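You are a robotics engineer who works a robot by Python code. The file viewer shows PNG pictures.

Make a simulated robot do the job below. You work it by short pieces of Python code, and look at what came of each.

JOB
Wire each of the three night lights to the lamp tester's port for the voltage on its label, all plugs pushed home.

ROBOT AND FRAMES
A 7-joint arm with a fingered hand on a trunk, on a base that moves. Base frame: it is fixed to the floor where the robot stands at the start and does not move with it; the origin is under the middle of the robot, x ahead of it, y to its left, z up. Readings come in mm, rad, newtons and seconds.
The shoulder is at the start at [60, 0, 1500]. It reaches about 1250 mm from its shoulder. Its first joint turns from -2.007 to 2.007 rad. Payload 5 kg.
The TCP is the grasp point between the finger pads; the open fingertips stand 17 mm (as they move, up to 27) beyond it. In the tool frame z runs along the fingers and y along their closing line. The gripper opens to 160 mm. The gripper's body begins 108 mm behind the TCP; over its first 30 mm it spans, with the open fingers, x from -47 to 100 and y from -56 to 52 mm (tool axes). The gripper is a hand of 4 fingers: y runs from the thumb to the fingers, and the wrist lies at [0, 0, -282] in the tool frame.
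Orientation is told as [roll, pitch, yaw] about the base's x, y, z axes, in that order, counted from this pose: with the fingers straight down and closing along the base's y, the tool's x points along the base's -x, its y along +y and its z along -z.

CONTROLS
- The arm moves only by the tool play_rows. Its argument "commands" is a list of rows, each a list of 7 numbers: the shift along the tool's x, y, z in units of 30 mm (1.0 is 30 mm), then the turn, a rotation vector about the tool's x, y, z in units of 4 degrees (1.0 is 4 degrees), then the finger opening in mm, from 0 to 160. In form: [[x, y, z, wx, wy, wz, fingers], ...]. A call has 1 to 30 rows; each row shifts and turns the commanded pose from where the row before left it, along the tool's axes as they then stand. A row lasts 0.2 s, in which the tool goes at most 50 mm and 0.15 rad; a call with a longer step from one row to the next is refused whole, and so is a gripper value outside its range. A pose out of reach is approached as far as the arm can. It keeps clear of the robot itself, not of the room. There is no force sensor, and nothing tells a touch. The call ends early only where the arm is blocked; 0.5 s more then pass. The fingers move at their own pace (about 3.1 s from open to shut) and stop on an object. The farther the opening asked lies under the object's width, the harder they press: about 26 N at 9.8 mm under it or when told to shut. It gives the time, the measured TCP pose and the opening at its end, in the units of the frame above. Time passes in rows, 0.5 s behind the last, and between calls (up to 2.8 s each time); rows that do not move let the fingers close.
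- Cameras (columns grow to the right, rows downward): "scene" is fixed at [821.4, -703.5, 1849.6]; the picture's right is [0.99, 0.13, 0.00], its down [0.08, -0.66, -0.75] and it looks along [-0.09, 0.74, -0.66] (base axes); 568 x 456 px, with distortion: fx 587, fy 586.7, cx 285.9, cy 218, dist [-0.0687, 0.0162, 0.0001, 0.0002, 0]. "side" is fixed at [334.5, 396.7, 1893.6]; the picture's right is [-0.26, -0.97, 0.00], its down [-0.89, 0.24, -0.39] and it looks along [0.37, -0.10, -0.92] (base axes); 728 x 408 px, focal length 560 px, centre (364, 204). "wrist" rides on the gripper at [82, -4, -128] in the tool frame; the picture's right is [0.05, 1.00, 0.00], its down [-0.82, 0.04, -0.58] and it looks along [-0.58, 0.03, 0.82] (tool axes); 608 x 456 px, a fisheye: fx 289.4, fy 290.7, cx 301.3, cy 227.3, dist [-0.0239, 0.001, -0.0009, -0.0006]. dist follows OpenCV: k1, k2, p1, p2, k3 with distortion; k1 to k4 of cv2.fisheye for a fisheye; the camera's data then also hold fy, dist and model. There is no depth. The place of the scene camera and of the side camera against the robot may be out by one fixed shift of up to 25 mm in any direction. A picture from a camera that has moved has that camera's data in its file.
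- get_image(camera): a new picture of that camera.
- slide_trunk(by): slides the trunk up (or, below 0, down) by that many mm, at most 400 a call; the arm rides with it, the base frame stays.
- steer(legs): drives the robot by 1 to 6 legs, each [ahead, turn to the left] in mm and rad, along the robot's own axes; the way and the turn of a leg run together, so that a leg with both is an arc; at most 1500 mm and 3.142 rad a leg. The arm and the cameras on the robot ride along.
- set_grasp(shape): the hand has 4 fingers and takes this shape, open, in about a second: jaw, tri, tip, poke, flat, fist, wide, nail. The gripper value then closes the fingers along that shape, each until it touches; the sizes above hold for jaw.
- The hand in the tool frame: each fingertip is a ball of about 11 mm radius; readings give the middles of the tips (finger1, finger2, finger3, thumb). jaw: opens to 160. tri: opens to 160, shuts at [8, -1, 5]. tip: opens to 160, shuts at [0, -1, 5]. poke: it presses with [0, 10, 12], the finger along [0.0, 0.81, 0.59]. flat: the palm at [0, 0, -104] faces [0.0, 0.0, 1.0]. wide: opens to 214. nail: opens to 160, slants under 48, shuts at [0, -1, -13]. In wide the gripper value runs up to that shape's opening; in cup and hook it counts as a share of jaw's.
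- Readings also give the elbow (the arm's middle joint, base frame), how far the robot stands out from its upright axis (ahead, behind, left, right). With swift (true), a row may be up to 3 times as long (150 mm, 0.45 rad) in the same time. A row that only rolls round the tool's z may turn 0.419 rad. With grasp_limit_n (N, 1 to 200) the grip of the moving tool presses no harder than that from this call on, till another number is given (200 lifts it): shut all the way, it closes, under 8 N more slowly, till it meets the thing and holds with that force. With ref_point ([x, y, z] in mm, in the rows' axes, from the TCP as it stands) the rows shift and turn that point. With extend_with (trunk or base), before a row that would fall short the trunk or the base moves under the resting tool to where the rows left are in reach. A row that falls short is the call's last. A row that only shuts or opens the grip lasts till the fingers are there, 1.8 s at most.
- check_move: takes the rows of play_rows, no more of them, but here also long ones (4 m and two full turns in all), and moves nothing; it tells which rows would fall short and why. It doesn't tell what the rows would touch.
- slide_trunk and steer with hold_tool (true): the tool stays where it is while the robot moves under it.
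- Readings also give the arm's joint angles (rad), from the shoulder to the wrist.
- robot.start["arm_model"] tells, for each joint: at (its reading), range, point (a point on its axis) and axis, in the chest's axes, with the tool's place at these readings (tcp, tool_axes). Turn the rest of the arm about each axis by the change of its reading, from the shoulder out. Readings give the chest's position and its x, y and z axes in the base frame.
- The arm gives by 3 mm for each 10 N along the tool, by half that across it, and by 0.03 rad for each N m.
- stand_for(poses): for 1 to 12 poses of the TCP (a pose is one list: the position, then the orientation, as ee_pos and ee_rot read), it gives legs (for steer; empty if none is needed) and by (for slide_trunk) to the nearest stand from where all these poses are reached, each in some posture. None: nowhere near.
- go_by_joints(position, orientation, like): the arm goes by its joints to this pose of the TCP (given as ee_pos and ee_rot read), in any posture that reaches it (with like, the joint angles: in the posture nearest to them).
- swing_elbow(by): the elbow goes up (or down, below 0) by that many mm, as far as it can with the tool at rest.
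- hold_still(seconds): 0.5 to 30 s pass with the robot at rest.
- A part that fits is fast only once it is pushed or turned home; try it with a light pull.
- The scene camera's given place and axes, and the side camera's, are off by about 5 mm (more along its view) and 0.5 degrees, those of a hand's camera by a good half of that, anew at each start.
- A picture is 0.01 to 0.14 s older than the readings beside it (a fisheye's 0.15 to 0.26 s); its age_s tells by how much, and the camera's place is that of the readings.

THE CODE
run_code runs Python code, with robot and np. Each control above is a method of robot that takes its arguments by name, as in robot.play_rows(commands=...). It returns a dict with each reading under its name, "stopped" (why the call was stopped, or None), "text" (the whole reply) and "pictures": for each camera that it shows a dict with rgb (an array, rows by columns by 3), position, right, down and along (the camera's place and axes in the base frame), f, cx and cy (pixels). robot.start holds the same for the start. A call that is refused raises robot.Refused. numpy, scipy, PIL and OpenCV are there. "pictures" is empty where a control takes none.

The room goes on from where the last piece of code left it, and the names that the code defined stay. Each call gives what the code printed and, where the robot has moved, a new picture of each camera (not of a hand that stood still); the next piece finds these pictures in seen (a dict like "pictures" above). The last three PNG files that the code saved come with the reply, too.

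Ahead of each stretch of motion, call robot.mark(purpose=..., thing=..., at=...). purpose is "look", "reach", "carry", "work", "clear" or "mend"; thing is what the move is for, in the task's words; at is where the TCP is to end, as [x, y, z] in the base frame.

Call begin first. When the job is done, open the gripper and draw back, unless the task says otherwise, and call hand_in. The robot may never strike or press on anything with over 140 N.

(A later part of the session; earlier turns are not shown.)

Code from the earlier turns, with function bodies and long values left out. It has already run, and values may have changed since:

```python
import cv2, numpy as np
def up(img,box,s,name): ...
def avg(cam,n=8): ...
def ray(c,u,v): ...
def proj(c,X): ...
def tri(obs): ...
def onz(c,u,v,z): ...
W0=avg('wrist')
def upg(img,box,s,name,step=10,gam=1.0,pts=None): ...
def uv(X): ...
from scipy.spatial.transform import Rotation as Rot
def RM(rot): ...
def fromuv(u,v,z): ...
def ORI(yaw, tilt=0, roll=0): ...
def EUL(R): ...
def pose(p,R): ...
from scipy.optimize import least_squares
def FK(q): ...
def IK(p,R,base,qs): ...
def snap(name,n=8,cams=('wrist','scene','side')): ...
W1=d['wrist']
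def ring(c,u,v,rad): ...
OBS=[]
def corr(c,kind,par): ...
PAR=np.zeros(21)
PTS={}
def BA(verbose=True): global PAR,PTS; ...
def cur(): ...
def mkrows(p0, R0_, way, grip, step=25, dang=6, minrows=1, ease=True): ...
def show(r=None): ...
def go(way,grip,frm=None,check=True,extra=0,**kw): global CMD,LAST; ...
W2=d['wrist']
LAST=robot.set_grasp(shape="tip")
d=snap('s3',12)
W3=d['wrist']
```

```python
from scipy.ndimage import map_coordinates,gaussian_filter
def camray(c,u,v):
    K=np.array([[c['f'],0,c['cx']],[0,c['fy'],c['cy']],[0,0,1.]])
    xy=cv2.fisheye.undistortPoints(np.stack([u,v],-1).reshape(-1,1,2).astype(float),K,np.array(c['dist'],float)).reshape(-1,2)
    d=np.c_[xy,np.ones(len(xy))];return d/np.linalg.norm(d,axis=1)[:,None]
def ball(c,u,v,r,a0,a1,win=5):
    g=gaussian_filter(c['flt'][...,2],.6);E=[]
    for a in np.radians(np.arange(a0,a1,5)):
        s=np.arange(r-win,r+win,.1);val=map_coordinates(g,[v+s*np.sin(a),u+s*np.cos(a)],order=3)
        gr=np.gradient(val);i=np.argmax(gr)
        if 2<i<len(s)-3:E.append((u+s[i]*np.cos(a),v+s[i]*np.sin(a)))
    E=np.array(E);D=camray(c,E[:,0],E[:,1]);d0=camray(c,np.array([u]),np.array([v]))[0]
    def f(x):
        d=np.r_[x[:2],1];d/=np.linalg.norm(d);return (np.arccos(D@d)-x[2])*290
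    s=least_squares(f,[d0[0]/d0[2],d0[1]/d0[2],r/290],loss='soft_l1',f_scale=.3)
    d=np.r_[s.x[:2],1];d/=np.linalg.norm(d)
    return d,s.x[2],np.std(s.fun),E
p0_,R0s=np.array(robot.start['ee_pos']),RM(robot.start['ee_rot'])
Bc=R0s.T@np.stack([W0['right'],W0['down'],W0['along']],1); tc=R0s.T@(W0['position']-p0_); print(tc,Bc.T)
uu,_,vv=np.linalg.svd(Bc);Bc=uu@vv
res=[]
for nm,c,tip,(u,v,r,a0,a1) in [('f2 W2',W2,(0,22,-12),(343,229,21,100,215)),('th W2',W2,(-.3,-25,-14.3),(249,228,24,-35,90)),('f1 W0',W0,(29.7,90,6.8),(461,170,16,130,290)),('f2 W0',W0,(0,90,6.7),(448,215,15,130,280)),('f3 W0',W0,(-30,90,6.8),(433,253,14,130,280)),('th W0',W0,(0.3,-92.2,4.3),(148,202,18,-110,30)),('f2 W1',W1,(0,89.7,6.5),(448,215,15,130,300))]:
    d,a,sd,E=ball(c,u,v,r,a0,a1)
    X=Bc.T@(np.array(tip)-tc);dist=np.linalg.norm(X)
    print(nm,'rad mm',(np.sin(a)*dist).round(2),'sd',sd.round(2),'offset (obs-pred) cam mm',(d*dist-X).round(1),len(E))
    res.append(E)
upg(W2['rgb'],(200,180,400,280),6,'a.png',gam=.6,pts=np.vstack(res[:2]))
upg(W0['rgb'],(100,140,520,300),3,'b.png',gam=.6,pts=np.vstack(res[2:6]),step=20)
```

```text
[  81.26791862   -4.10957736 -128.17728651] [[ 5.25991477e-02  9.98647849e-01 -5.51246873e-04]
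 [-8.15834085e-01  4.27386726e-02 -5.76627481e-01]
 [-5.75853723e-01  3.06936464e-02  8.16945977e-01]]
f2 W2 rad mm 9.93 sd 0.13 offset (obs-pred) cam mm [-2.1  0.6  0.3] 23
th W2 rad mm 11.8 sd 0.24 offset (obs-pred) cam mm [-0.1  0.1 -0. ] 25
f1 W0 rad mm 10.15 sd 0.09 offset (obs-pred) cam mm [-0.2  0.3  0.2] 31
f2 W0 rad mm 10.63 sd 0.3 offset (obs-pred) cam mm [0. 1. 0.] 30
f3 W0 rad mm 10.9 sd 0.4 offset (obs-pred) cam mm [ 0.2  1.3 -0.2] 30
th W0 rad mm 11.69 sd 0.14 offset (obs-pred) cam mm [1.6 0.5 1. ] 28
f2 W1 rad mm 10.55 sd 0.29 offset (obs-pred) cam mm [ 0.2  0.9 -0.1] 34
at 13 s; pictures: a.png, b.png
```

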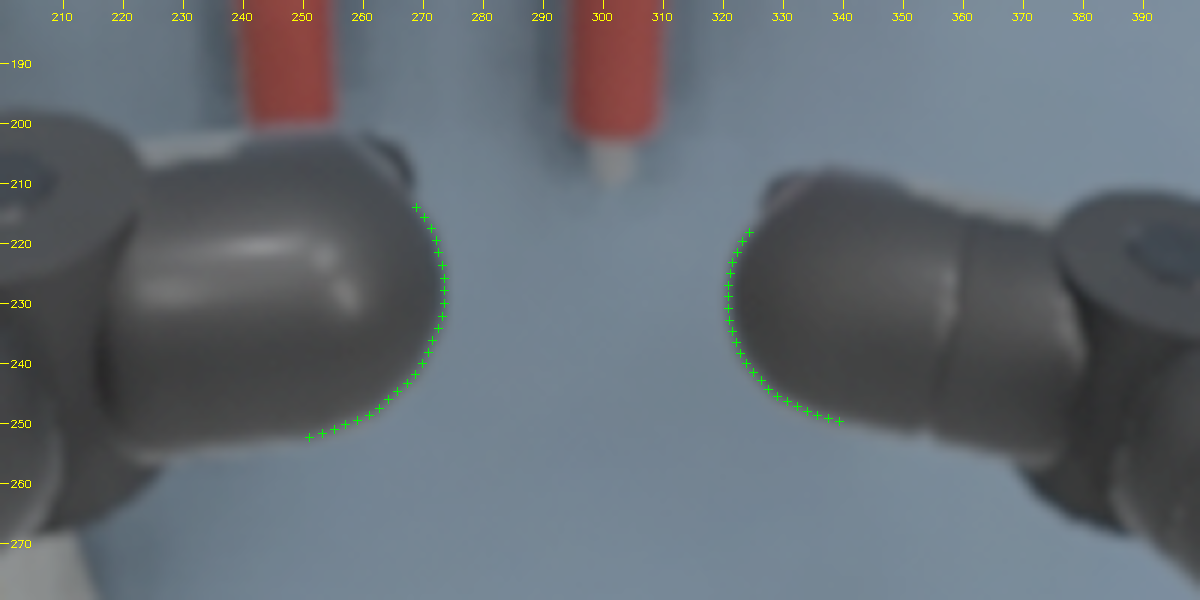

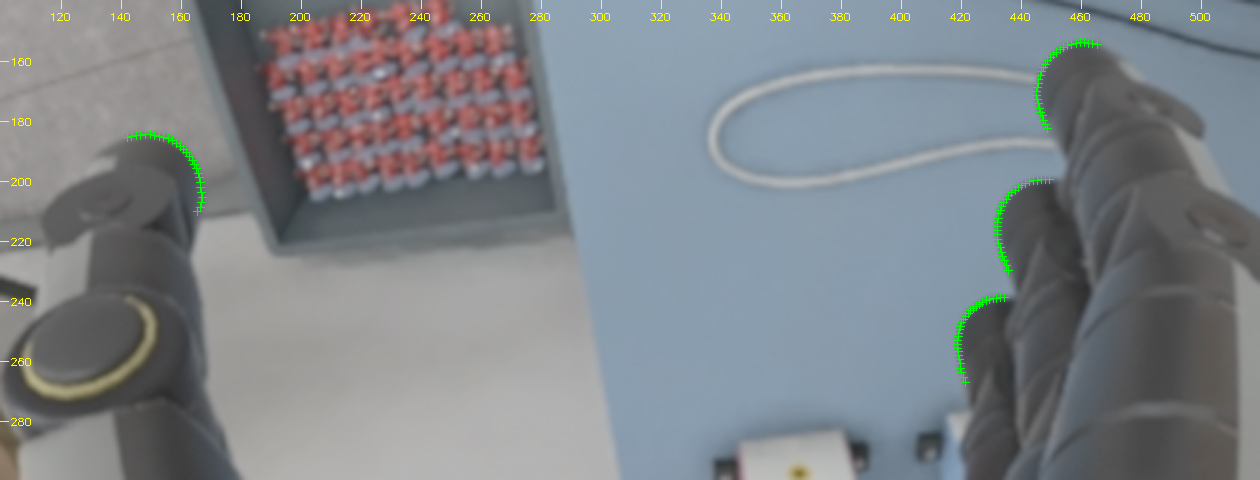

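```python
TOOLOBS=[]
tc=np.array([81.7,-4.1,-128.1])
for nm,c,tip,(u,v,r,a0,a1) in [('f2 W2',W2,(0,22,-12),(343,229,21,100,215)),('th W2',W2,(-.3,-25,-14.3),(249,228,24,-35,90)),('f1 W0',W0,(29.7,90,6.8),(461,170,16,130,290)),('f2 W0',W0,(0,90,6.7),(448,215,15,130,280)),('f3 W0',W0,(-30,90,6.8),(433,253,14,130,280)),('th W0',W0,(0.3,-92.2,4.3),(148,202,18,-110,30))]:
    d,a,sd,E=ball(c,u,v,r,a0,a1); TOOLOBS.append((np.array(tip,float),d))
def BA(verbose=True,only=None):
    global PAR,PTS
    names=sorted({o[0] for o in OBS}); names=[n for n in names if sum(o[0]==n for o in OBS)>1]
    ob=[o for o in OBS if o[0] in names]
    X0=[PTS.get(n) if n in PTS else tri([(corr(o[1],o[2],PAR),o[3],o[4]) for o in ob if o[0]==n])[0] for n in names]
    sig=np.r_[[1.8,1.8,3.],[.25]*3,[3,3,5.],[.4]*3,[3,3,5.],[.4]*3,[12.]*3]
    cams={}
    for o in ob: cams[id(o[1])]=(o[1],o[2])
    wids=[i for i in cams if cams[i][1]=='wrist']
    grp={i:[j for j,o in enumerate(ob) if id(o[1])==i] for i in cams}
    ni=np.array([names.index(o[0]) for o in ob]);px=np.array([o[3:5] for o in ob]);sg=np.array([o[5] for o in ob])[:,None]
    Ti=[names.index(k) for k in('T3','T5','T6','T9','T12')];Li=[names.index(k) for k in('L6','L9','L3')]
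    def f(x):
        par=x[:21];X=x[21:21+3*len(names)].reshape(-1,3);E=x[21+3*len(names):].reshape(-1,6)
        r=np.zeros((len(ob),2))
        for i,(c,k) in cams.items():
            p=par.copy()
            if k=='wrist': p[:6]+=E[wids.index(i)]
            g=grp[i]; r[g]=(proj(corr(c,k,p),X[ni[g]])-px[g])/sg[g]
        Bt=Bc@Rot.from_rotvec(np.radians(par[3:6])).as_matrix();tt=tc+Bc@par[:3];rt=[]
        for tip,d in TOOLOBS:
            Y=Bt.T@(tip-tt);rt.append((d*np.linalg.norm(Y)-Y)/0.8)
        T=X[Ti];rc=np.r_[np.diff(T,2,axis=0).ravel()/.1,np.diff(T[:,2])/.1,np.diff(X[Li][:,2])/.2]
        return np.r_[np.ravel(r),par/sig,(E/np.r_[[.4]*3,[.07]*3]).ravel(),np.ravel(rt),rc]
    s=least_squares(f,np.r_[PAR,np.ravel(X0),np.zeros(6*len(wids))],loss='soft_l1',f_scale=2)
    PAR=s.x[:21];PTS={n:s.x[21+3*i:24+3*i] for i,n in enumerate(names)}
    if verbose:
        cov=np.linalg.inv(s.jac.T@s.jac);sd=np.sqrt(np.diag(cov))
        print('par',PAR.round(2),'\nsd',sd[:6].round(2),'cost',round(s.cost,1),len(ob))
        for i,n in enumerate(names):
            if only is None or n in only: print(n,PTS[n].round(1),uv(PTS[n]),sd[21+3*i:24+3*i].round(1))
        R_=s.fun[:2*len(ob)].reshape(-1,2)
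        print([(o[0],o[2],R_[i].round(1).tolist()) for i,o in enumerate(ob) if abs(R_[i]).max()>2])
OBS+= [('r2c',W1,'wrist',328.3,307.0,.7),('r2c',W2,'wrist',302.5,184.2,.6),('r2c',W3,'wrist',248.6,149.0,.7),('r1c',W1,'wrist',304.7,317.3,.7),('r1c',W3,'wrist',196.6,151,.7),('r1c',W2,'wrist',247.2,184,1)]
BA()
```

```text
par [ 0.16 -0.49 -2.44 -0.15 -0.09 -0.02  0.31 -0.85  3.06  0.18  0.19 -0.16
 -0.55 -0.36  0.26 -0.01 -0.05 -0.19  8.13 -6.18 -7.35] 
sd [0.5  0.45 0.78 0.12 0.09 0.1 ] cost 31.2 72
L3 [975.4 -39.4 840.3] [ 952.4 -214.4  840.3] [1.8 1.3 1.4]
L6 [913.7 295.1 840.3] [951.9 125.8 840.3] [1.3 1.  1.4]
L9 [944.3 127.8 840.3] [951.9 -44.3 840.3] [1.5 1.2 1.4]
T12 [868.8 530.7 841.9] [950.2 365.6 841.9] [0.9 0.8 1. ]
T3 [829.1 746.9 841.9] [950.  585.5 841.9] [1.  1.1 1.1]
T5 [839.  692.9 841.9] [950.  530.5 841.9] [0.9 1.  1.1]
T6 [848.9 638.8 841.9] [950.1 475.6 841.9] [0.9 0.9 1. ]
T9 [858.9 584.8 841.9] [950.1 420.6 841.9] [0.9 0.8 1. ]
Tcorner_bot_fr [876.3 493.4 801.6] [950.8 327.6 801.6] [1.6 1.4 2.1]
Tcorner_top_bl [928.9 803.2 910.4] [1058.3  622.8  910.4] [2.2 2.3 3.1]
Tcorner_top_br [980.7 511.2 909.7] [1056.7  326.3  909.7] [2.2 2.3 2.9]
Tcorner_top_fl [822.5 784.6 907.8] [950.3 623.8 907.8] [1.9 2.2 3.1]
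Tcorner_top_fr [875.9 493.1 909.5] [950.3 327.3 909.5] [1.5 1.7 2.1]
blk1 [647.2 461.9 804.8] [719.7 337.8 804.8] [1.  1.5 3.2]
blk2 [606.7 465.3 804.8] [680.6 348.5 804.8] [0.9 1.5 3. ]
r1c [791.3 672.7 805.9] [899.5 519.3 805.9] [1.  1.8 2.1]
r2c [750.5 668.4 806. ] [858.6 522.4 806. ] [0.7 1.3 1.8]
red1 [789.5 668.5 808.9] [896.9 515.4 808.9] [1.9 2.6 2.9]
red2 [749.3 665.8 808. ] [856.9 520.  808. ] [1.6 2.6 2.9]
wh1 [729.7 164.8 808.2] [747.5  30.7 808.2] [2.1 2.  3.6]
wh2 [690.1 162.4 807.6] [708.   35.5 807.6] [2.  2.  3.6]
[]
at 13 s; pictures: none, as the robot has not moved
```

```python
PIN=np.array([0,-1.,5.5])
def tcp_for(P,R,off=PIN): return np.array(P,float)-R@off
def dirv(yaw): return np.array([np.cos(np.radians(yaw)),np.sin(np.radians(yaw)),0])
Rp=ORI(94,24); G=np.array([750.5,668.2,811.7])-5*dirv(94)
go([(tcp_for(G+[0,0,28],Rp),Rp)],24,minrows=13,check=False)
d=snap('s4',12);W4=d['wrist']
upg(W4['rgb'],(190,100,420,280),5,'a.png',gam=.7)
upg(d['scene']['rgb'],(250,80,380,210),8,'c.png',gam=.6)
```

```text
13 rows; err [-0.  -0.  -0.6] [-0.18  0.15 -0.14]
t 15.9 stop None pos [750.0, 660.9, 844.1] uv [856.7 515.1 844.1] rot [  0.17 -23.84  93.79] w 25.4 tips [[29.8, 125.0, -14.6], [-0.1, 21.8, 5.5], [-30.1, 125.4, -15.2], [-0.3, -25.1, 3.1]] q [0.728, 1.162, 0.534, 1.649, -0.426, 0.246, -2.36] elbow [656.5, 278.6, 1465.8] chest z 1299.9
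at 16 s; pictures: scene, wrist, side, a.png, c.png
```

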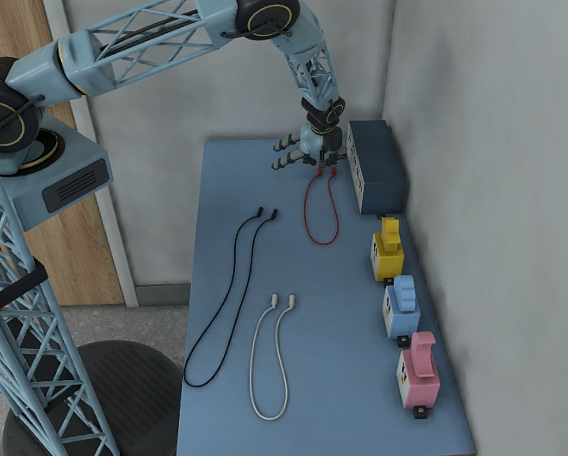

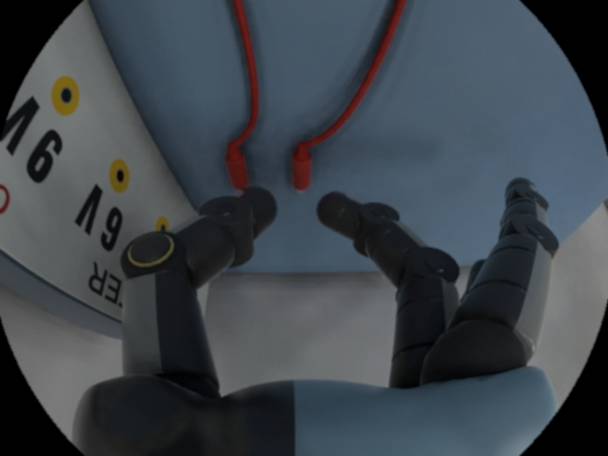

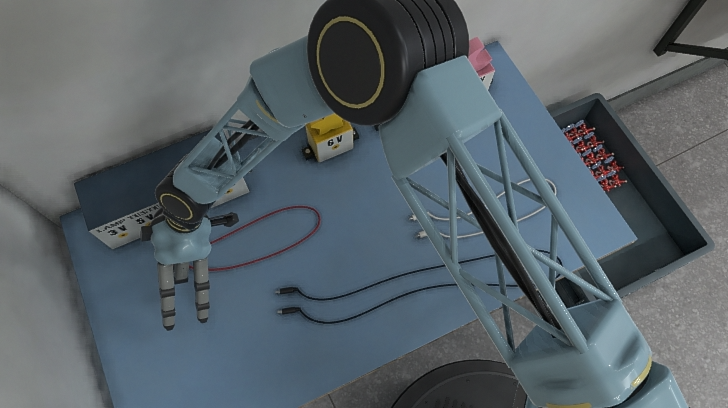

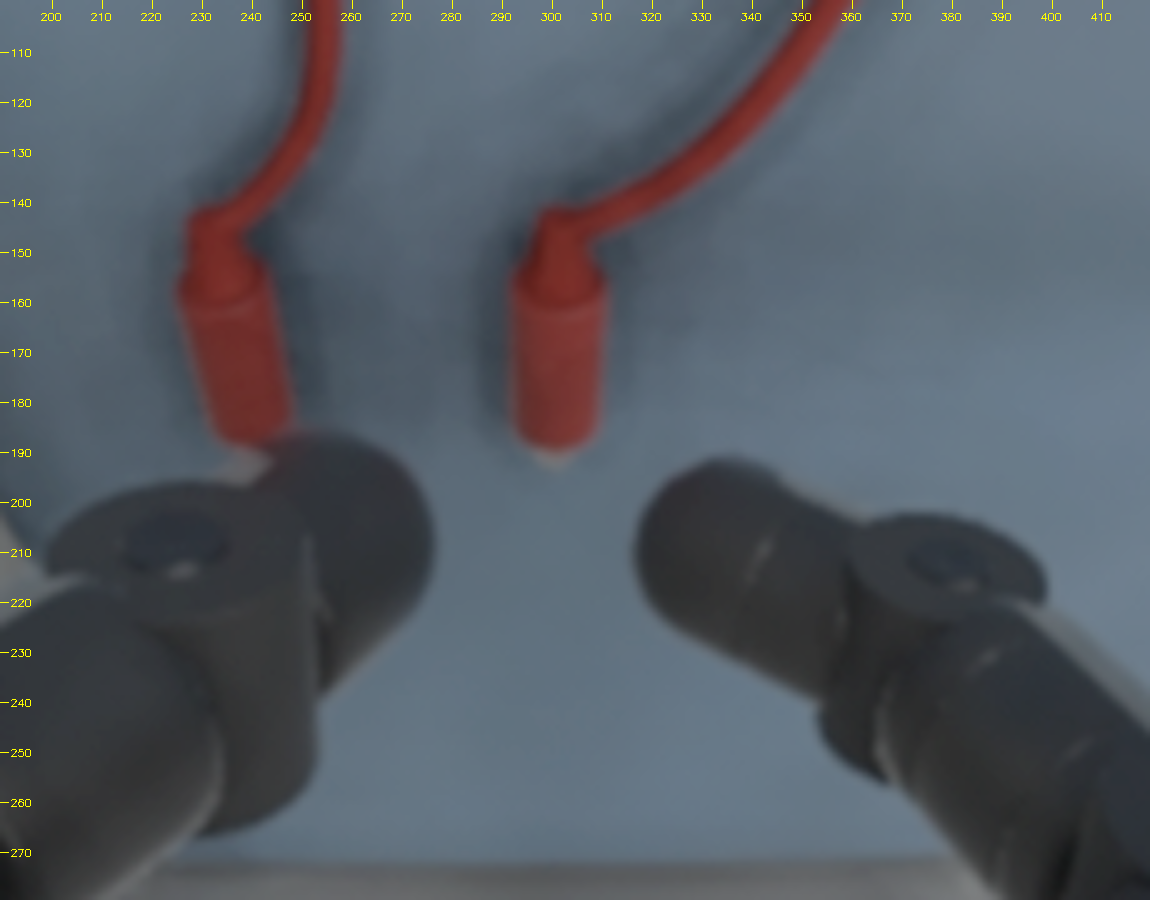

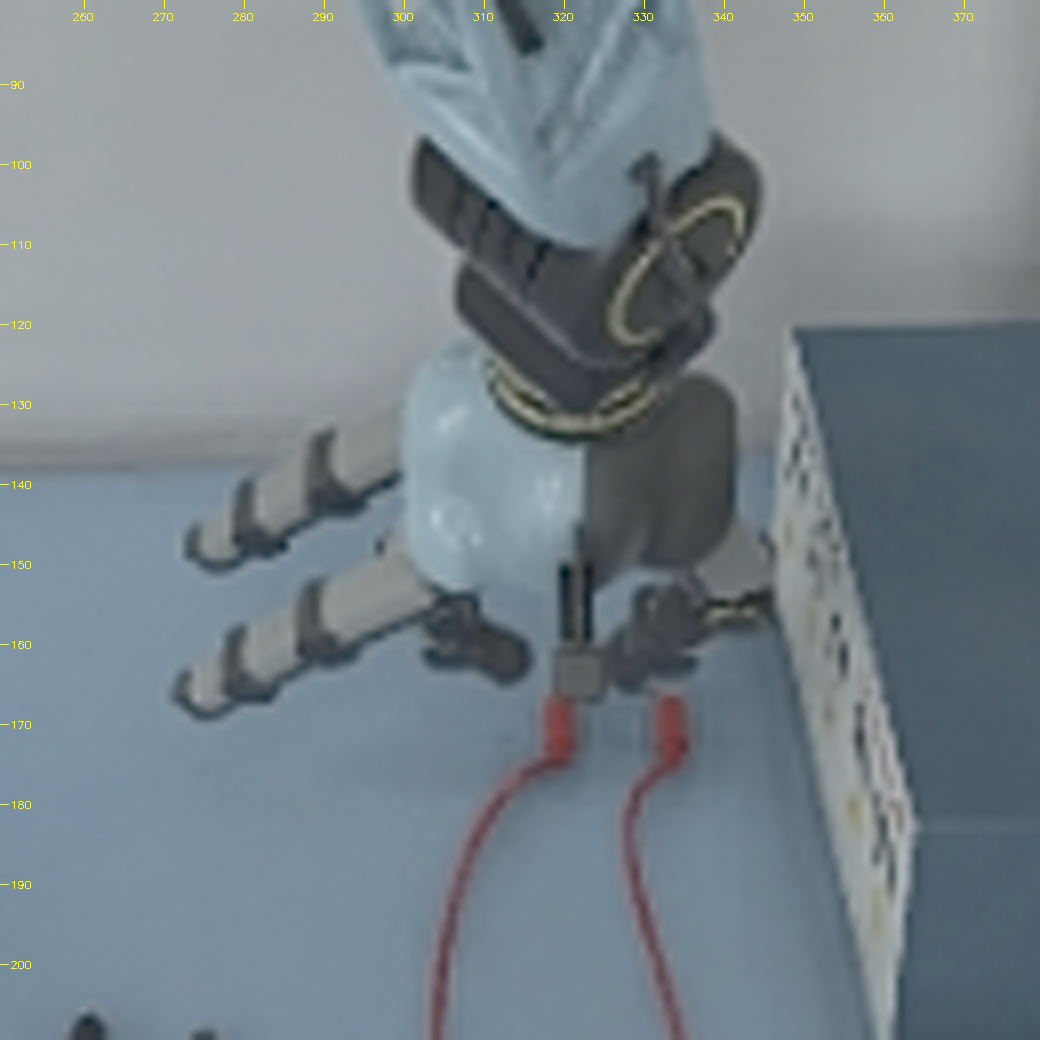

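```python
def toolcam(c):
    Bt=Bc@Rot.from_rotvec(np.radians(PAR[3:6])).as_matrix()
    q=dict(c);q['position']=tc+Bc@PAR[:3];q['right'],q['down'],q['along']=Bt.T;return q
TC=toolcam(W4)
def onx(c,u,v,x):
    o,d=ray(c,u,v);return o+d*(x-o[0])/d[0]
upg(W4['rgb'],(100,160,580,400),2.5,'a.png',gam=.5,step=20)
for n,p,x in [('th mid',(150,249),15),('th mid edge',(121,262),15),('th dist',(225,208),14),('th dist edge',(199,210),14),('f2 dist',(379,212),12),('f2 dist e',(399,216),12),('f2 mid',(440,261),13),('f1 mid',(535,228),43),('f1 dist',(530,194),42)]:
    print(n,onx(TC,*p,x).round(1))
for k,p in {'T9':(66,95),'T6':(119,175)}.items():
    e=ring(W4,*p,24); OBS.append((k,W4,'wrist',*e,.6)); print(k,p,np.round(e,2))
OBS+=[('r2c',W4,'wrist',301.2,170.5,.7),('r1c',W4,'wrist',237.3,170.3,.8)]
for c,tip,(u,v,r,a0,a1) in [(W4,(-.1,21.8,5.5),(336,210,19,120,290)),(W4,(-.3,-25.1,3.1),(254,208,22,-80,40))]:
    dd,a,sd,E=ball(c,u,v,r,a0,a1); TOOLOBS.append((np.array(tip,float),dd)); print(np.sin(a)*np.linalg.norm(tip-TC['position']))
BA(only=['r2c','r1c','T6','L6'])
```

```text
th mid [ 15.  -59.6 -52.1]
th mid edge [ 15.  -69.3 -61. ]
th dist [ 14.  -35.7 -19.1]
th dist edge [ 14.  -47.7 -21.6]
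f2 dist [ 12.   37.6 -13.3]
f2 dist e [ 12.   47.5 -15.9]
f2 mid [ 13.   56.3 -49.8]
f1 mid [ 43.   80.9 -66.9]
f1 dist [ 42.  106.1 -36.2]
T9 (66, 95) [64.68 95.42]
T6 (119, 175) [118.65 175.43]
10.41506332798554
12.163099056291312
par [ 0.58 -0.29 -2.12 -0.11 -0.12 -0.01  0.35 -0.89  3.16  0.18  0.2  -0.14
 -0.58 -0.41  0.41 -0.02 -0.04 -0.16  8.03 -5.86 -7.58] 
sd [0.44 0.4  0.75 0.11 0.09 0.1 ] cost 36.8 76
L6 [913.6 295.1 840.1] [951.8 125.8 840.1] [1.3 1.  1.3]
T6 [849.1 638.9 841.4] [950.3 475.6 841.4] [0.8 0.8 0.8]
r1c [791.4 673.  805.2] [899.6 519.5 805.2] [0.8 1.6 1.7]
r2c [750.5 668.8 805.1] [858.6 522.7 805.1] [0.5 1.2 1.4]
[]
at 16 s; pictures: a.png
```

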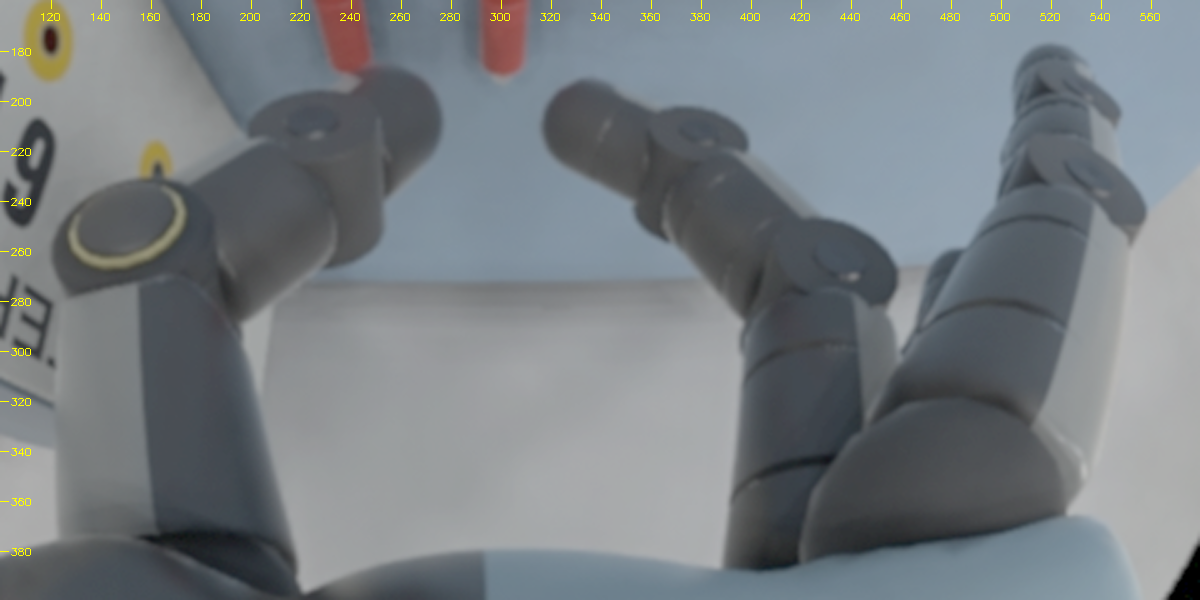

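```python
Wc=corr(W4,'wrist',PAR)
a=onz(Wc,301.8,143.5,805.3);b=onz(Wc,300.4,190,805.3);c=onz(Wc,301.2,170.5,805.3)
print(a,b,c,np.degrees(np.arctan2(*(b-a)[1::-1])))
G=np.array([c[0],c[1],810.0])-4.5*dirv(94)
robot.mark(purpose="reach",thing="plug of the red cable",at=[float(x) for x in tcp_for(G,Rp).round()])
go([(tcp_for(G,Rp),Rp)],20,step=8,check=False)
d=snap('s5',8);W5=d['wrist']
upg(W5['rgb'],(210,130,400,270),6,'a.png',gam=.7)
```

```text
[753.26310454 645.01816248 805.3       ] [749.38917438 687.76839168 805.3       ] [751.04276824 668.00883761 805.3       ] 95.1778734571521
5 rows; err [0.9 2.  4.2] [ 0.04 -0.52 -0.21]
t 17.2 stop None pos [751.4, 663.2, 819.2] uv [858.5 517.1 819.2] rot [ -0.57 -24.01  94.02] w 19.3 tips [[29.8, 125.0, -14.6], [0.0, 20.2, 6.2], [-30.1, 125.4, -15.2], [-0.1, -22.7, 4.2]] q [0.716, 1.203, 0.518, 1.625, -0.442, 0.218, -2.36] elbow [659.0, 288.3, 1446.0] chest z 1300.8
at 17 s; pictures: scene, wrist, side, a.png
```

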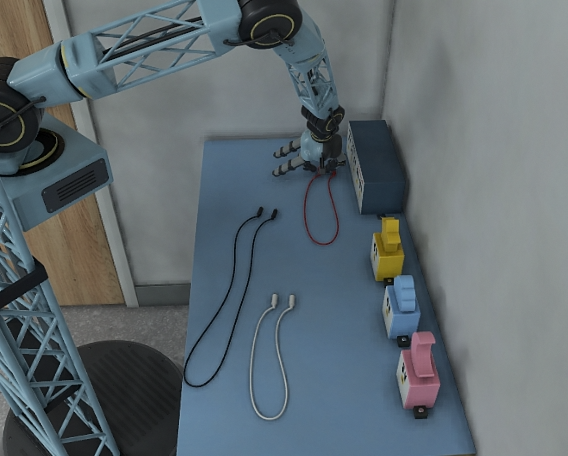

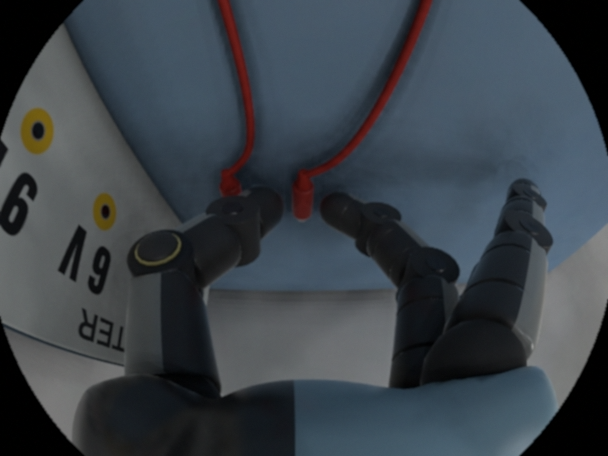

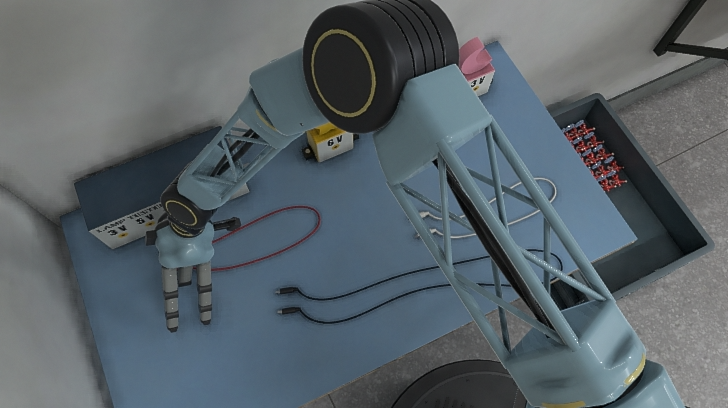

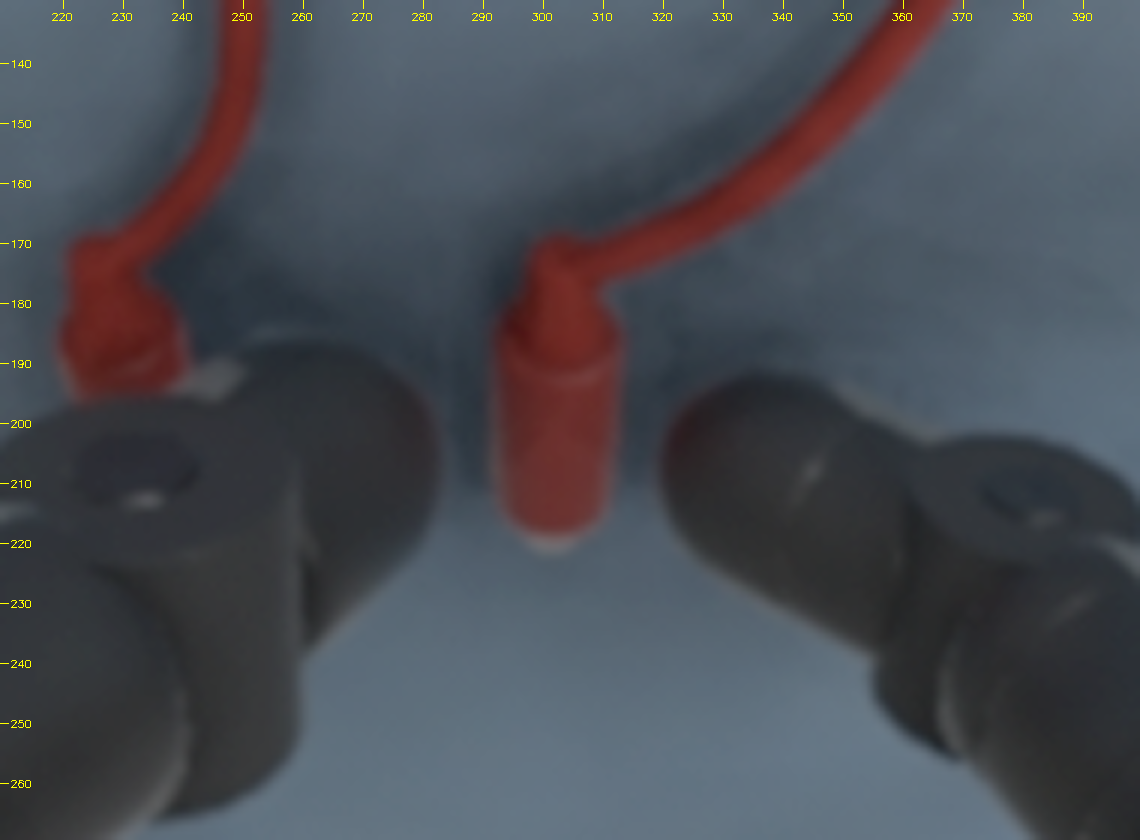

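```python
PL=dict(R=5.5,L=26.,r=2.75,l=9.5)
def plugpts(c,S,a,PL=PL,parts='lfrt'):
    # S shoulder centre, a unit axis toward the tip. returns 3D outline points, tangents, tags
    o=np.array(c['position']);w=o-S;wp=w-(w@a)*a;D=np.linalg.norm(wp);e1=wp/D;e2=np.cross(a,e1)
    R,L,r,l=PL['R'],PL['L'],PL['r'],PL['l'];P=[];T=[];G=[]
    ph=np.arccos(min(R/D,1))
    def add(s,rad,an,tan,g):
        P.append(S+s*a+rad*(np.cos(an)*e1+np.sin(an)*e2));T.append(a if tan=='a' else -np.sin(an)*e1+np.cos(an)*e2);G.append(g)
    if 'l' in parts:
        for s in np.linspace(-L+2,-2,9):
            add(s,R,ph,'a','l');add(s,R,-ph,'a','l')
    if 'f' in parts:
        for an in np.radians(np.arange(-50,51,12.5)): add(0,R,an,'c','f')
    if 'r' in parts:
        for an in np.radians([-125,-112,112,125]): add(-L,R,an,'c','r')
    if 'i' in parts:
        for an in np.radians([-30,-15,0,15,30]): add(-L,R,an,'c','i')
    if 't' in parts:
        for an in np.radians([-25,0,25]): add(l,r,an,'c','t')
    return np.array(P),np.array(T),np.array(G)
def edges(c,S,a,win=2.5,parts='lfr',PL=PL,mask=None,chan=None):
    P,T,G=plugpts(c,S,a,PL,parts);p=proj(c,P);t=proj(c,P+.1*T)-p;t/=np.linalg.norm(t,axis=1)[:,None];n=np.c_[-t[:,1],t[:,0]]
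    if 'sm' not in c: c['sm']=np.stack([gaussian_filter(c['flt'][...,k],.5) for k in range(3)],-1)
    s=np.arange(-win,win+.01,.1);E=[];ok=[]
    for i in range(len(p)):
        q=p[i]+s[:,None]*n[i]
        x0,y0=(p[i]-12).astype(int); sub=c['sm'][max(y0,0):y0+25,max(x0,0):x0+25]
        val=np.stack([map_coordinates(sub[...,k],[q[:,1]-max(y0,0),q[:,0]-max(x0,0)],order=3,mode='nearest') for k in range(3)],1)
        if chan is not None and G[i]!='i': val=val@np.array(chan,float)[:,None]
        g=np.linalg.norm(np.gradient(val,axis=0),axis=1);j=np.argmax(g)
        E.append(q[j]);ok.append(1<j<len(s)-2 and (mask is None or mask(q[j],G[i])))
    return np.array(E),n,np.array(ok),G
def axv(yaw,pit): y,p=np.radians([yaw,pit]);return np.array([np.cos(y)*np.cos(p),np.sin(y)*np.cos(p),np.sin(p)])
def fitplug(cams,x0,unpack,prior,parts='lfr',mask=None,chan=None,iters=(3.5,2.5,2,1.5)):
    x=np.array(x0,float)
    for win in iters:
        S,a,pl=unpack(x);ED=[edges(c,S,a,win,parts,pl,mask,chan) for c in cams]
        def f(x):
            S,a,pl=unpack(x);r=[]
            for c,(E,n,ok,G) in zip(cams,ED):
                p=proj(c,plugpts(c,S,a,pl,parts)[0]);r.append((((p-E)*n).sum(1)/.35)[ok])
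            return np.r_[np.concatenate(r),prior(x)]
        s=least_squares(f,x,loss='soft_l1');x=s.x
    sd=np.sqrt(np.diag(np.linalg.pinv(s.jac.T@s.jac)))
    return x,sd,ED,np.sqrt(np.mean(s.fun**2))
for k,p in {'T9':(37,131),'T6':(104,211)}.items():
    e=ring(W5,*p,28); OBS.append((k,W5,'wrist',*e,.8)); print(k,p,np.round(e,2))
OBS+=[('r2c',W5,'wrist',302.3,199.5,.7)]
BA(only=['r2c','r1c','T6','L6'])
cs=[corr(w,'wrist',PAR) for w in (W2,W3,W4,W5)]
un=lambda x:(x[:3],axv(x[3],0),dict(R=x[4],L=x[5],r=2.75,l=9.5))
x,sd,ED,rms=fitplug(cs,[749.8,681,806,94,5.5,26],un,lambda x:[],chan=(1,-1,0)); print(x.round(2),sd.round(2),rms)
def overlay(c,S,a,name,pl=None,E=None,half=45,s=10,gam=.7,extra=None):
    pl=pl or PL
    p=proj(c,plugpts(c,S,a,pl,'lfrit')[0]);m=p.mean(0).astype(int)
    if extra is not None:p=np.vstack([p,extra])
    upg(c['rgb'],(max(m[0]-half,0),max(m[1]-half,0),m[0]+half,m[1]+half),s,name,gam=gam,pts=p)
overlay(cs[0],*un(x)[:2],'a.png',un(x)[2]);overlay(cs[3],*un(x)[:2],'b.png',un(x)[2])
```

```text
T9 (37, 131) [ 36.57 130.66]
T6 (104, 211) [103.82 211.12]
par [ 0.63 -0.32 -2.31 -0.14 -0.13 -0.02  0.37 -0.91  3.08  0.18  0.19 -0.14
 -0.59 -0.41  0.43 -0.02 -0.03 -0.16  7.89 -6.14 -7.02] 
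sd [0.44 0.4  0.74 0.1  0.09 0.1 ] cost 39.4 79
L6 [913.7 295.1 840.3] [951.9 125.8 840.3] [1.3 1.  1.3]
T6 [849.3 639.1 841.5] [950.5 475.8 841.5] [0.7 0.8 0.7]
r1c [791.6 673.3 805.2] [899.9 519.8 805.2] [0.8 1.6 1.6]
r2c [750.9 669.3 804.8] [859.1 523.2 804.8] [0.5 1.1 1.1]
[]
[750.06 682.33 803.71  95.68   5.92  23.44] [0.1  0.32 0.27 0.46 0.06 0.33] 1.758622511621984
at 17 s; pictures: a.png, b.png
```

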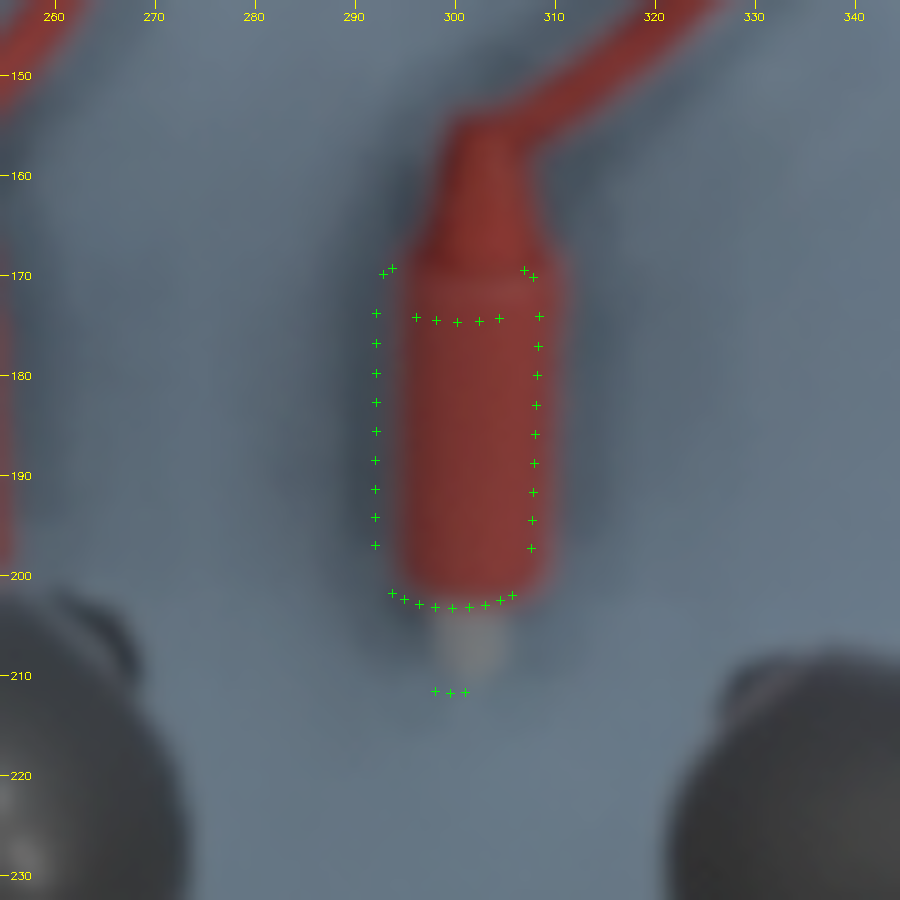

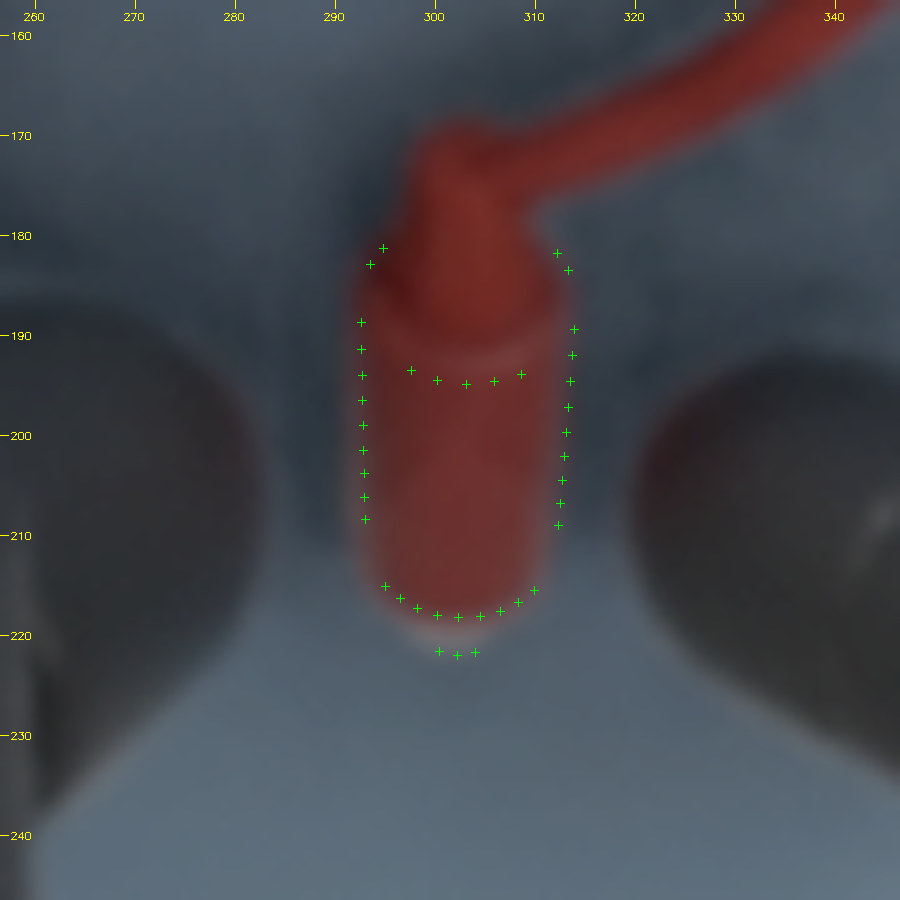

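```python
def camtcp(c):
    B=np.stack([c['right'],c['down'],c['along']],1);uu,_,vv=np.linalg.svd(B);R=uu@vv@Bc.T
    return np.array(c['position'])-R@tc,R
print(LAST['text'])
w=avg('wrist',12)
for c in (W1,W2,W3,W4,W5,w):
    p,R=camtcp(c);print(p.round(1),np.degrees(EUL(R)).round(2),c['age_s'])
print(np.abs(w['flt']-W5['flt']).mean())
W5b=w
upg(w['rgb'],(210,130,400,270),6,'a.png',gam=.6)
upg(w['rgb'],(440,120,600,260),6,'b.png',gam=.6)
sc=avg('scene',4);upg(sc['rgb'],(260,120,360,200),11,'c.png',gam=.6)
```

```text
time_s: 17.2
ee_pos: [751.4, 663.2, 819.2]
ee_rot: [-0.01, -0.419, 1.641]
gripper_width: 19.3
shape: tip
fingertips: [[29.8, 125.0, -14.6], [0.0, 20.2, 6.2], [-30.1, 125.4, -15.2], [-0.1, -22.7, 4.2]]
joint angles: [0.716, 1.203, 0.518, 1.625, -0.442, 0.218, -2.36]
elbow: [659.0, 288.3, 1446.0]
joints allow a turn about the tool's z of: [6.283, -1.222]
trunk travel left (down, up): [-656.0, 334.0]
robot x, y, heading: [170.6, 89.6, 0.973]
stands out: [844.0, 310.0, 350.0, 386.0]
chest position: [169.8, 89.6, 1300.8]
chest axes: [[0.5585, 0.8295, 0.0008], [-0.8295, 0.5585, -0.0001], [-0.0005, -0.0006, 1.0]]
[663.2 449.2 932. ] [-9.0e-02  5.0e-02  5.6e+01] 0.225
[752.8 655.8 866.1] [ 0.22  0.2  93.79] 0.203
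[713.1 648.  873.8] [  0.12 -23.85  93.77] 0.218
[751.6 661.  842.7] [  0.14 -23.79  93.65] 0.199
[753.1 663.4 819.1] [ -0.43 -24.08  93.96] 0.198
[753.1 663.4 819.1] [ -0.43 -24.08  93.96] 0.198
0.31236917
at 17 s; pictures: a.png, b.png, c.png
```

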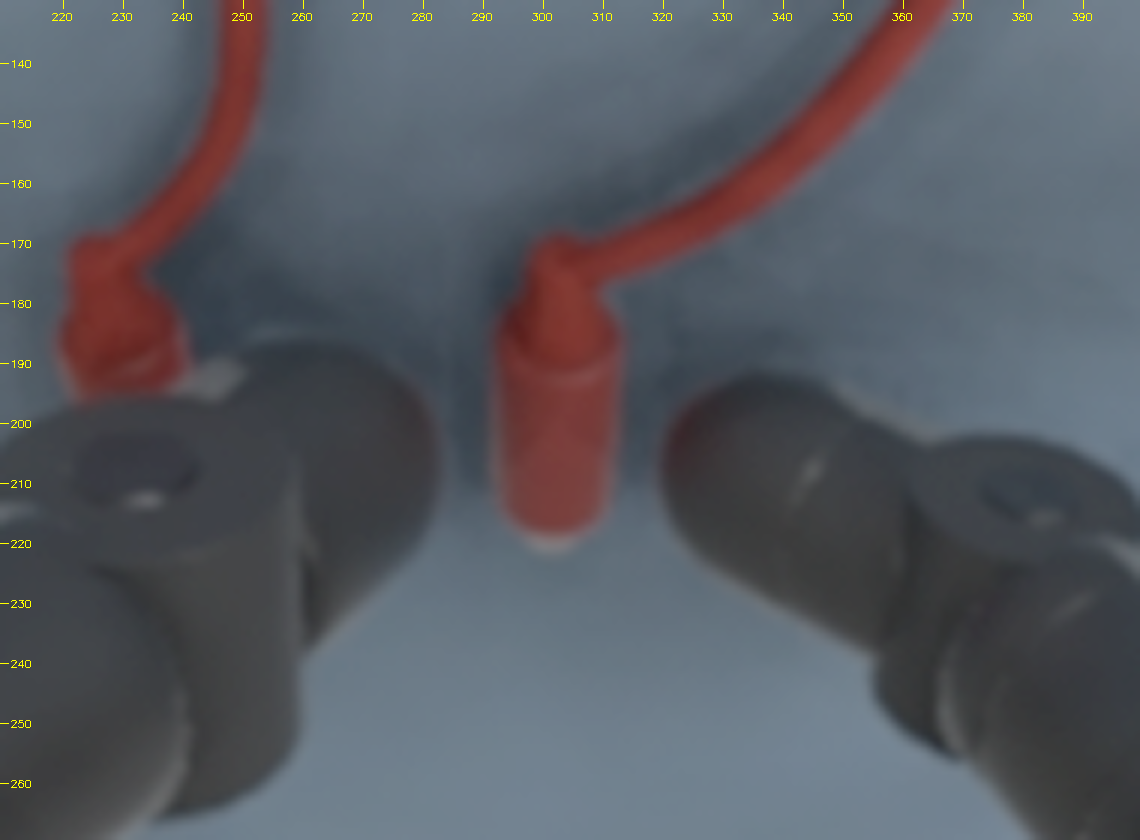

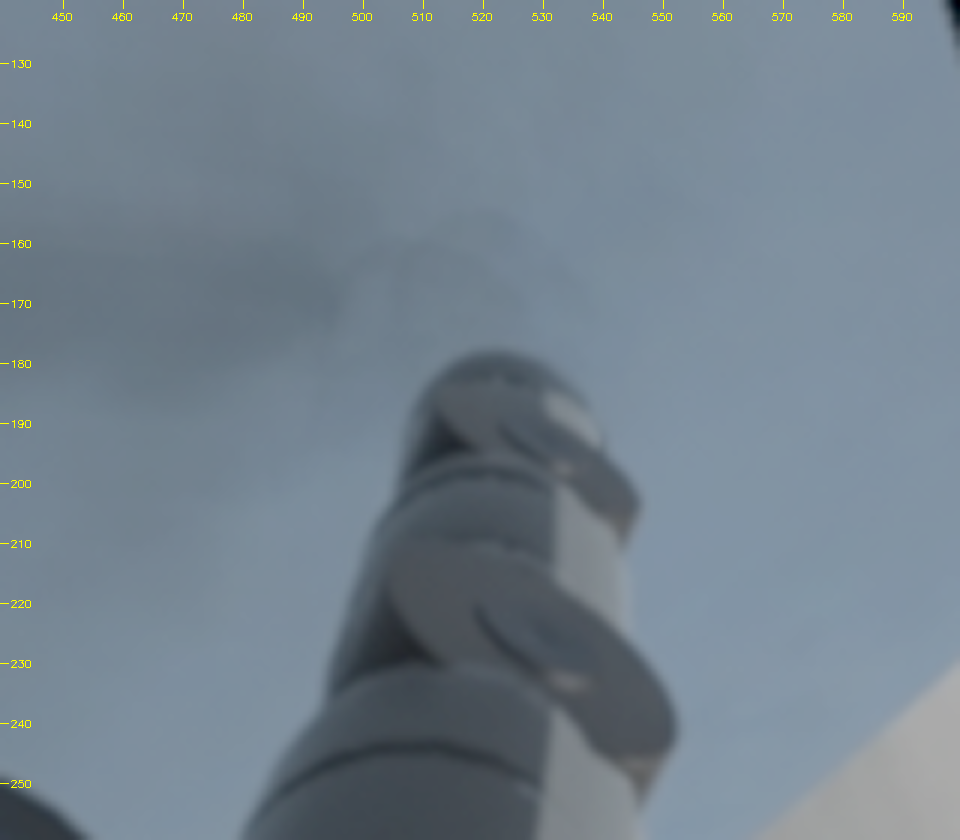

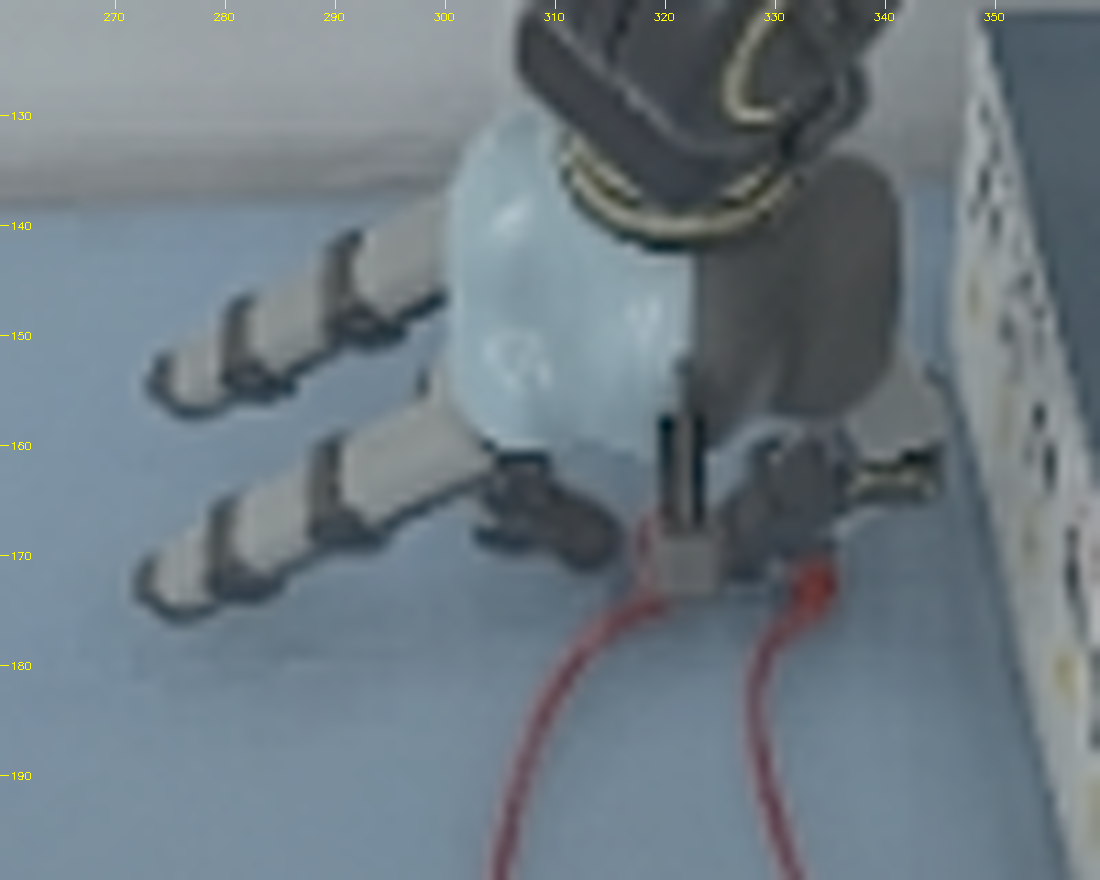

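```python
def fuse(c,ee,rot):
    p,R=camtcp(c);R2=RM(rot);pm=(p+np.array(ee))/2;Rm=Rot.from_matrix([R,R2]).mean().as_matrix()
    c['position']=pm+Rm@tc;c['right'],c['down'],c['along']=(Rm@Bc).T;c['tcp']=pm;c['R']=Rm
fuse(W0,[572.4,-205.7,1132.3],[-.001,-.001,-.001]);fuse(W1,[662.5,449.3,932.9],[0,.001,.979])
fuse(W2,[752.8,654.9,865.4],np.radians([.23,.23,93.91]));fuse(W3,[711.8,645.7,875.0],np.radians([.17,-23.84,93.79]))
fuse(W4,[750.0,660.9,844.1],np.radians([.17,-23.84,93.79]));fuse(W5,[751.4,663.2,819.2],np.radians([-.57,-24.01,94.02]))
# single-view fits with plug level, to get range from apparent size
for nm,w in [('W2',W2),('W3',W3),('W4',W4),('W5',W5)]:
    c=corr(w,'wrist',PAR)
    for z in (804,807,810):
        s0=onz(c,*proj(c,[750.1,682.3,804]),z)
        un=lambda x:(np.r_[x[:2],z],axv(x[2],0),dict(R=x[3],L=x[4],r=2.75,l=9.5))
        x,sd,ED,rms=fitplug([c],[s0[0],s0[1],95,5.7,26],un,lambda x:[],parts='lfi',chan=(1,-1,0)); print(nm,z,x.round(2),round(rms,2))
c4=corr(W4,'wrist',PAR);c5=corr(W5,'wrist',PAR)
for nm,c,p1,p2 in [('W2',corr(W2,'wrist',PAR),(245,155),(303,155)),('W3',corr(W3,'wrist',PAR),(190,129.5),(244.7,126.5)),('W4',c4,(231.5,144),(301.5,144)),('W5',c5,(225.5,172.5),(303,172.5))]:
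    a,b=onz(c,*p1,806),onz(c,*p2,806);print(nm,a.round(1),b.round(1),(a-b).round(1))
```

```text
W2 804 [748.65 681.04  95.32   5.83  26.34] 0.38
W2 807 [748.86 679.35  95.37   5.74  25.93] 0.38
W2 810 [749.07 677.67  95.35   5.65  25.53] 0.37
W3 804 [749.03 684.21  95.37   5.85  26.73] 0.53
W3 807 [748.56 680.99  95.36   5.74  26.22] 0.53
W3 810 [748.1  677.8   95.33   5.63  25.7 ] 0.52
W4 804 [749.06 682.74  95.35   5.9   26.91] 0.29
W4 807 [749.39 679.13  95.39   5.75  26.23] 0.3
W4 810 [749.75 675.5   95.31   5.61  25.61] 0.3
W5 804 [749.64 682.91  95.41   5.9   27.21] 0.56
W5 807 [750.06 678.42  95.45   5.72  26.38] 0.54
W5 810 [750.49 673.98  95.41   5.54  25.57] 0.56
W2 [792.8 648.8 806. ] [752.2 644.7 806. ] [40.6  4.1  0. ]
W3 [792.5 651.8 806. ] [752.1 647.4 806. ] [40.4  4.3  0. ]
W4 [793.1 649.4 806. ] [752.6 645.4 806. ] [40.5  3.9  0. ]
W5 [793.6 649.9 806. ] [753.3 645.  806. ] [40.3  4.9  0. ]
at 17 s; pictures: none, as the robot has not moved
```

```python
PL.update(R=5.75,L=26.)
Rp=ORI(95.3,24);G=np.array([751.2,660.8,812.0])
go([(tcp_for(G+[0,1,3.5],Rp),Rp),(tcp_for(G,Rp),Rp)],20,step=3,check=False,ease=False)
LAST=robot.play_rows(commands=[[0,0,0,0,0,0,0]]*3,grasp_limit_n=12);show()
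def wsnap(n=10):
    w=avg('wrist',n);fuse(w,LAST['ee_pos'],LAST['ee_rot']);return w
W6=wsnap();upg(W6['rgb'],(210,130,400,270),6,'a.png',gam=.6)
```

```text
4 rows; err [-0.3  2.7  2.7] [ 0.15 -0.3   0.13]
t 18.2 stop None pos [750.1, 661.2, 819.7] uv [856.9 515.4 819.7] rot [ -0.34 -24.12  95.57] w 20.2 tips [[29.8, 125.0, -14.6], [-0.5, 21.6, 5.5], [-29.9, 124.1, -14.1], [0.0, -23.1, 3.6]] q [0.733, 1.21, 0.536, 1.625, -0.456, 0.232, -2.384] elbow [662.7, 279.0, 1443.5] chest z 1300.4
t 20.4 stop None pos [749.9, 660.5, 819.6] uv [856.6 514.7 819.6] rot [ -0.29 -24.18  95.4 ] w 0.0 tips [[30.3, 112.0, -4.9], [0.5, 7.4, 6.1], [-29.3, 114.2, -5.8], [0.9, -13.2, 4.3]] q [0.735, 1.21, 0.539, 1.625, -0.456, 0.236, -2.384] elbow [667.0, 275.7, 1443.3] chest z 1300.4
at 20 s; pictures: scene, wrist, side, a.png
```

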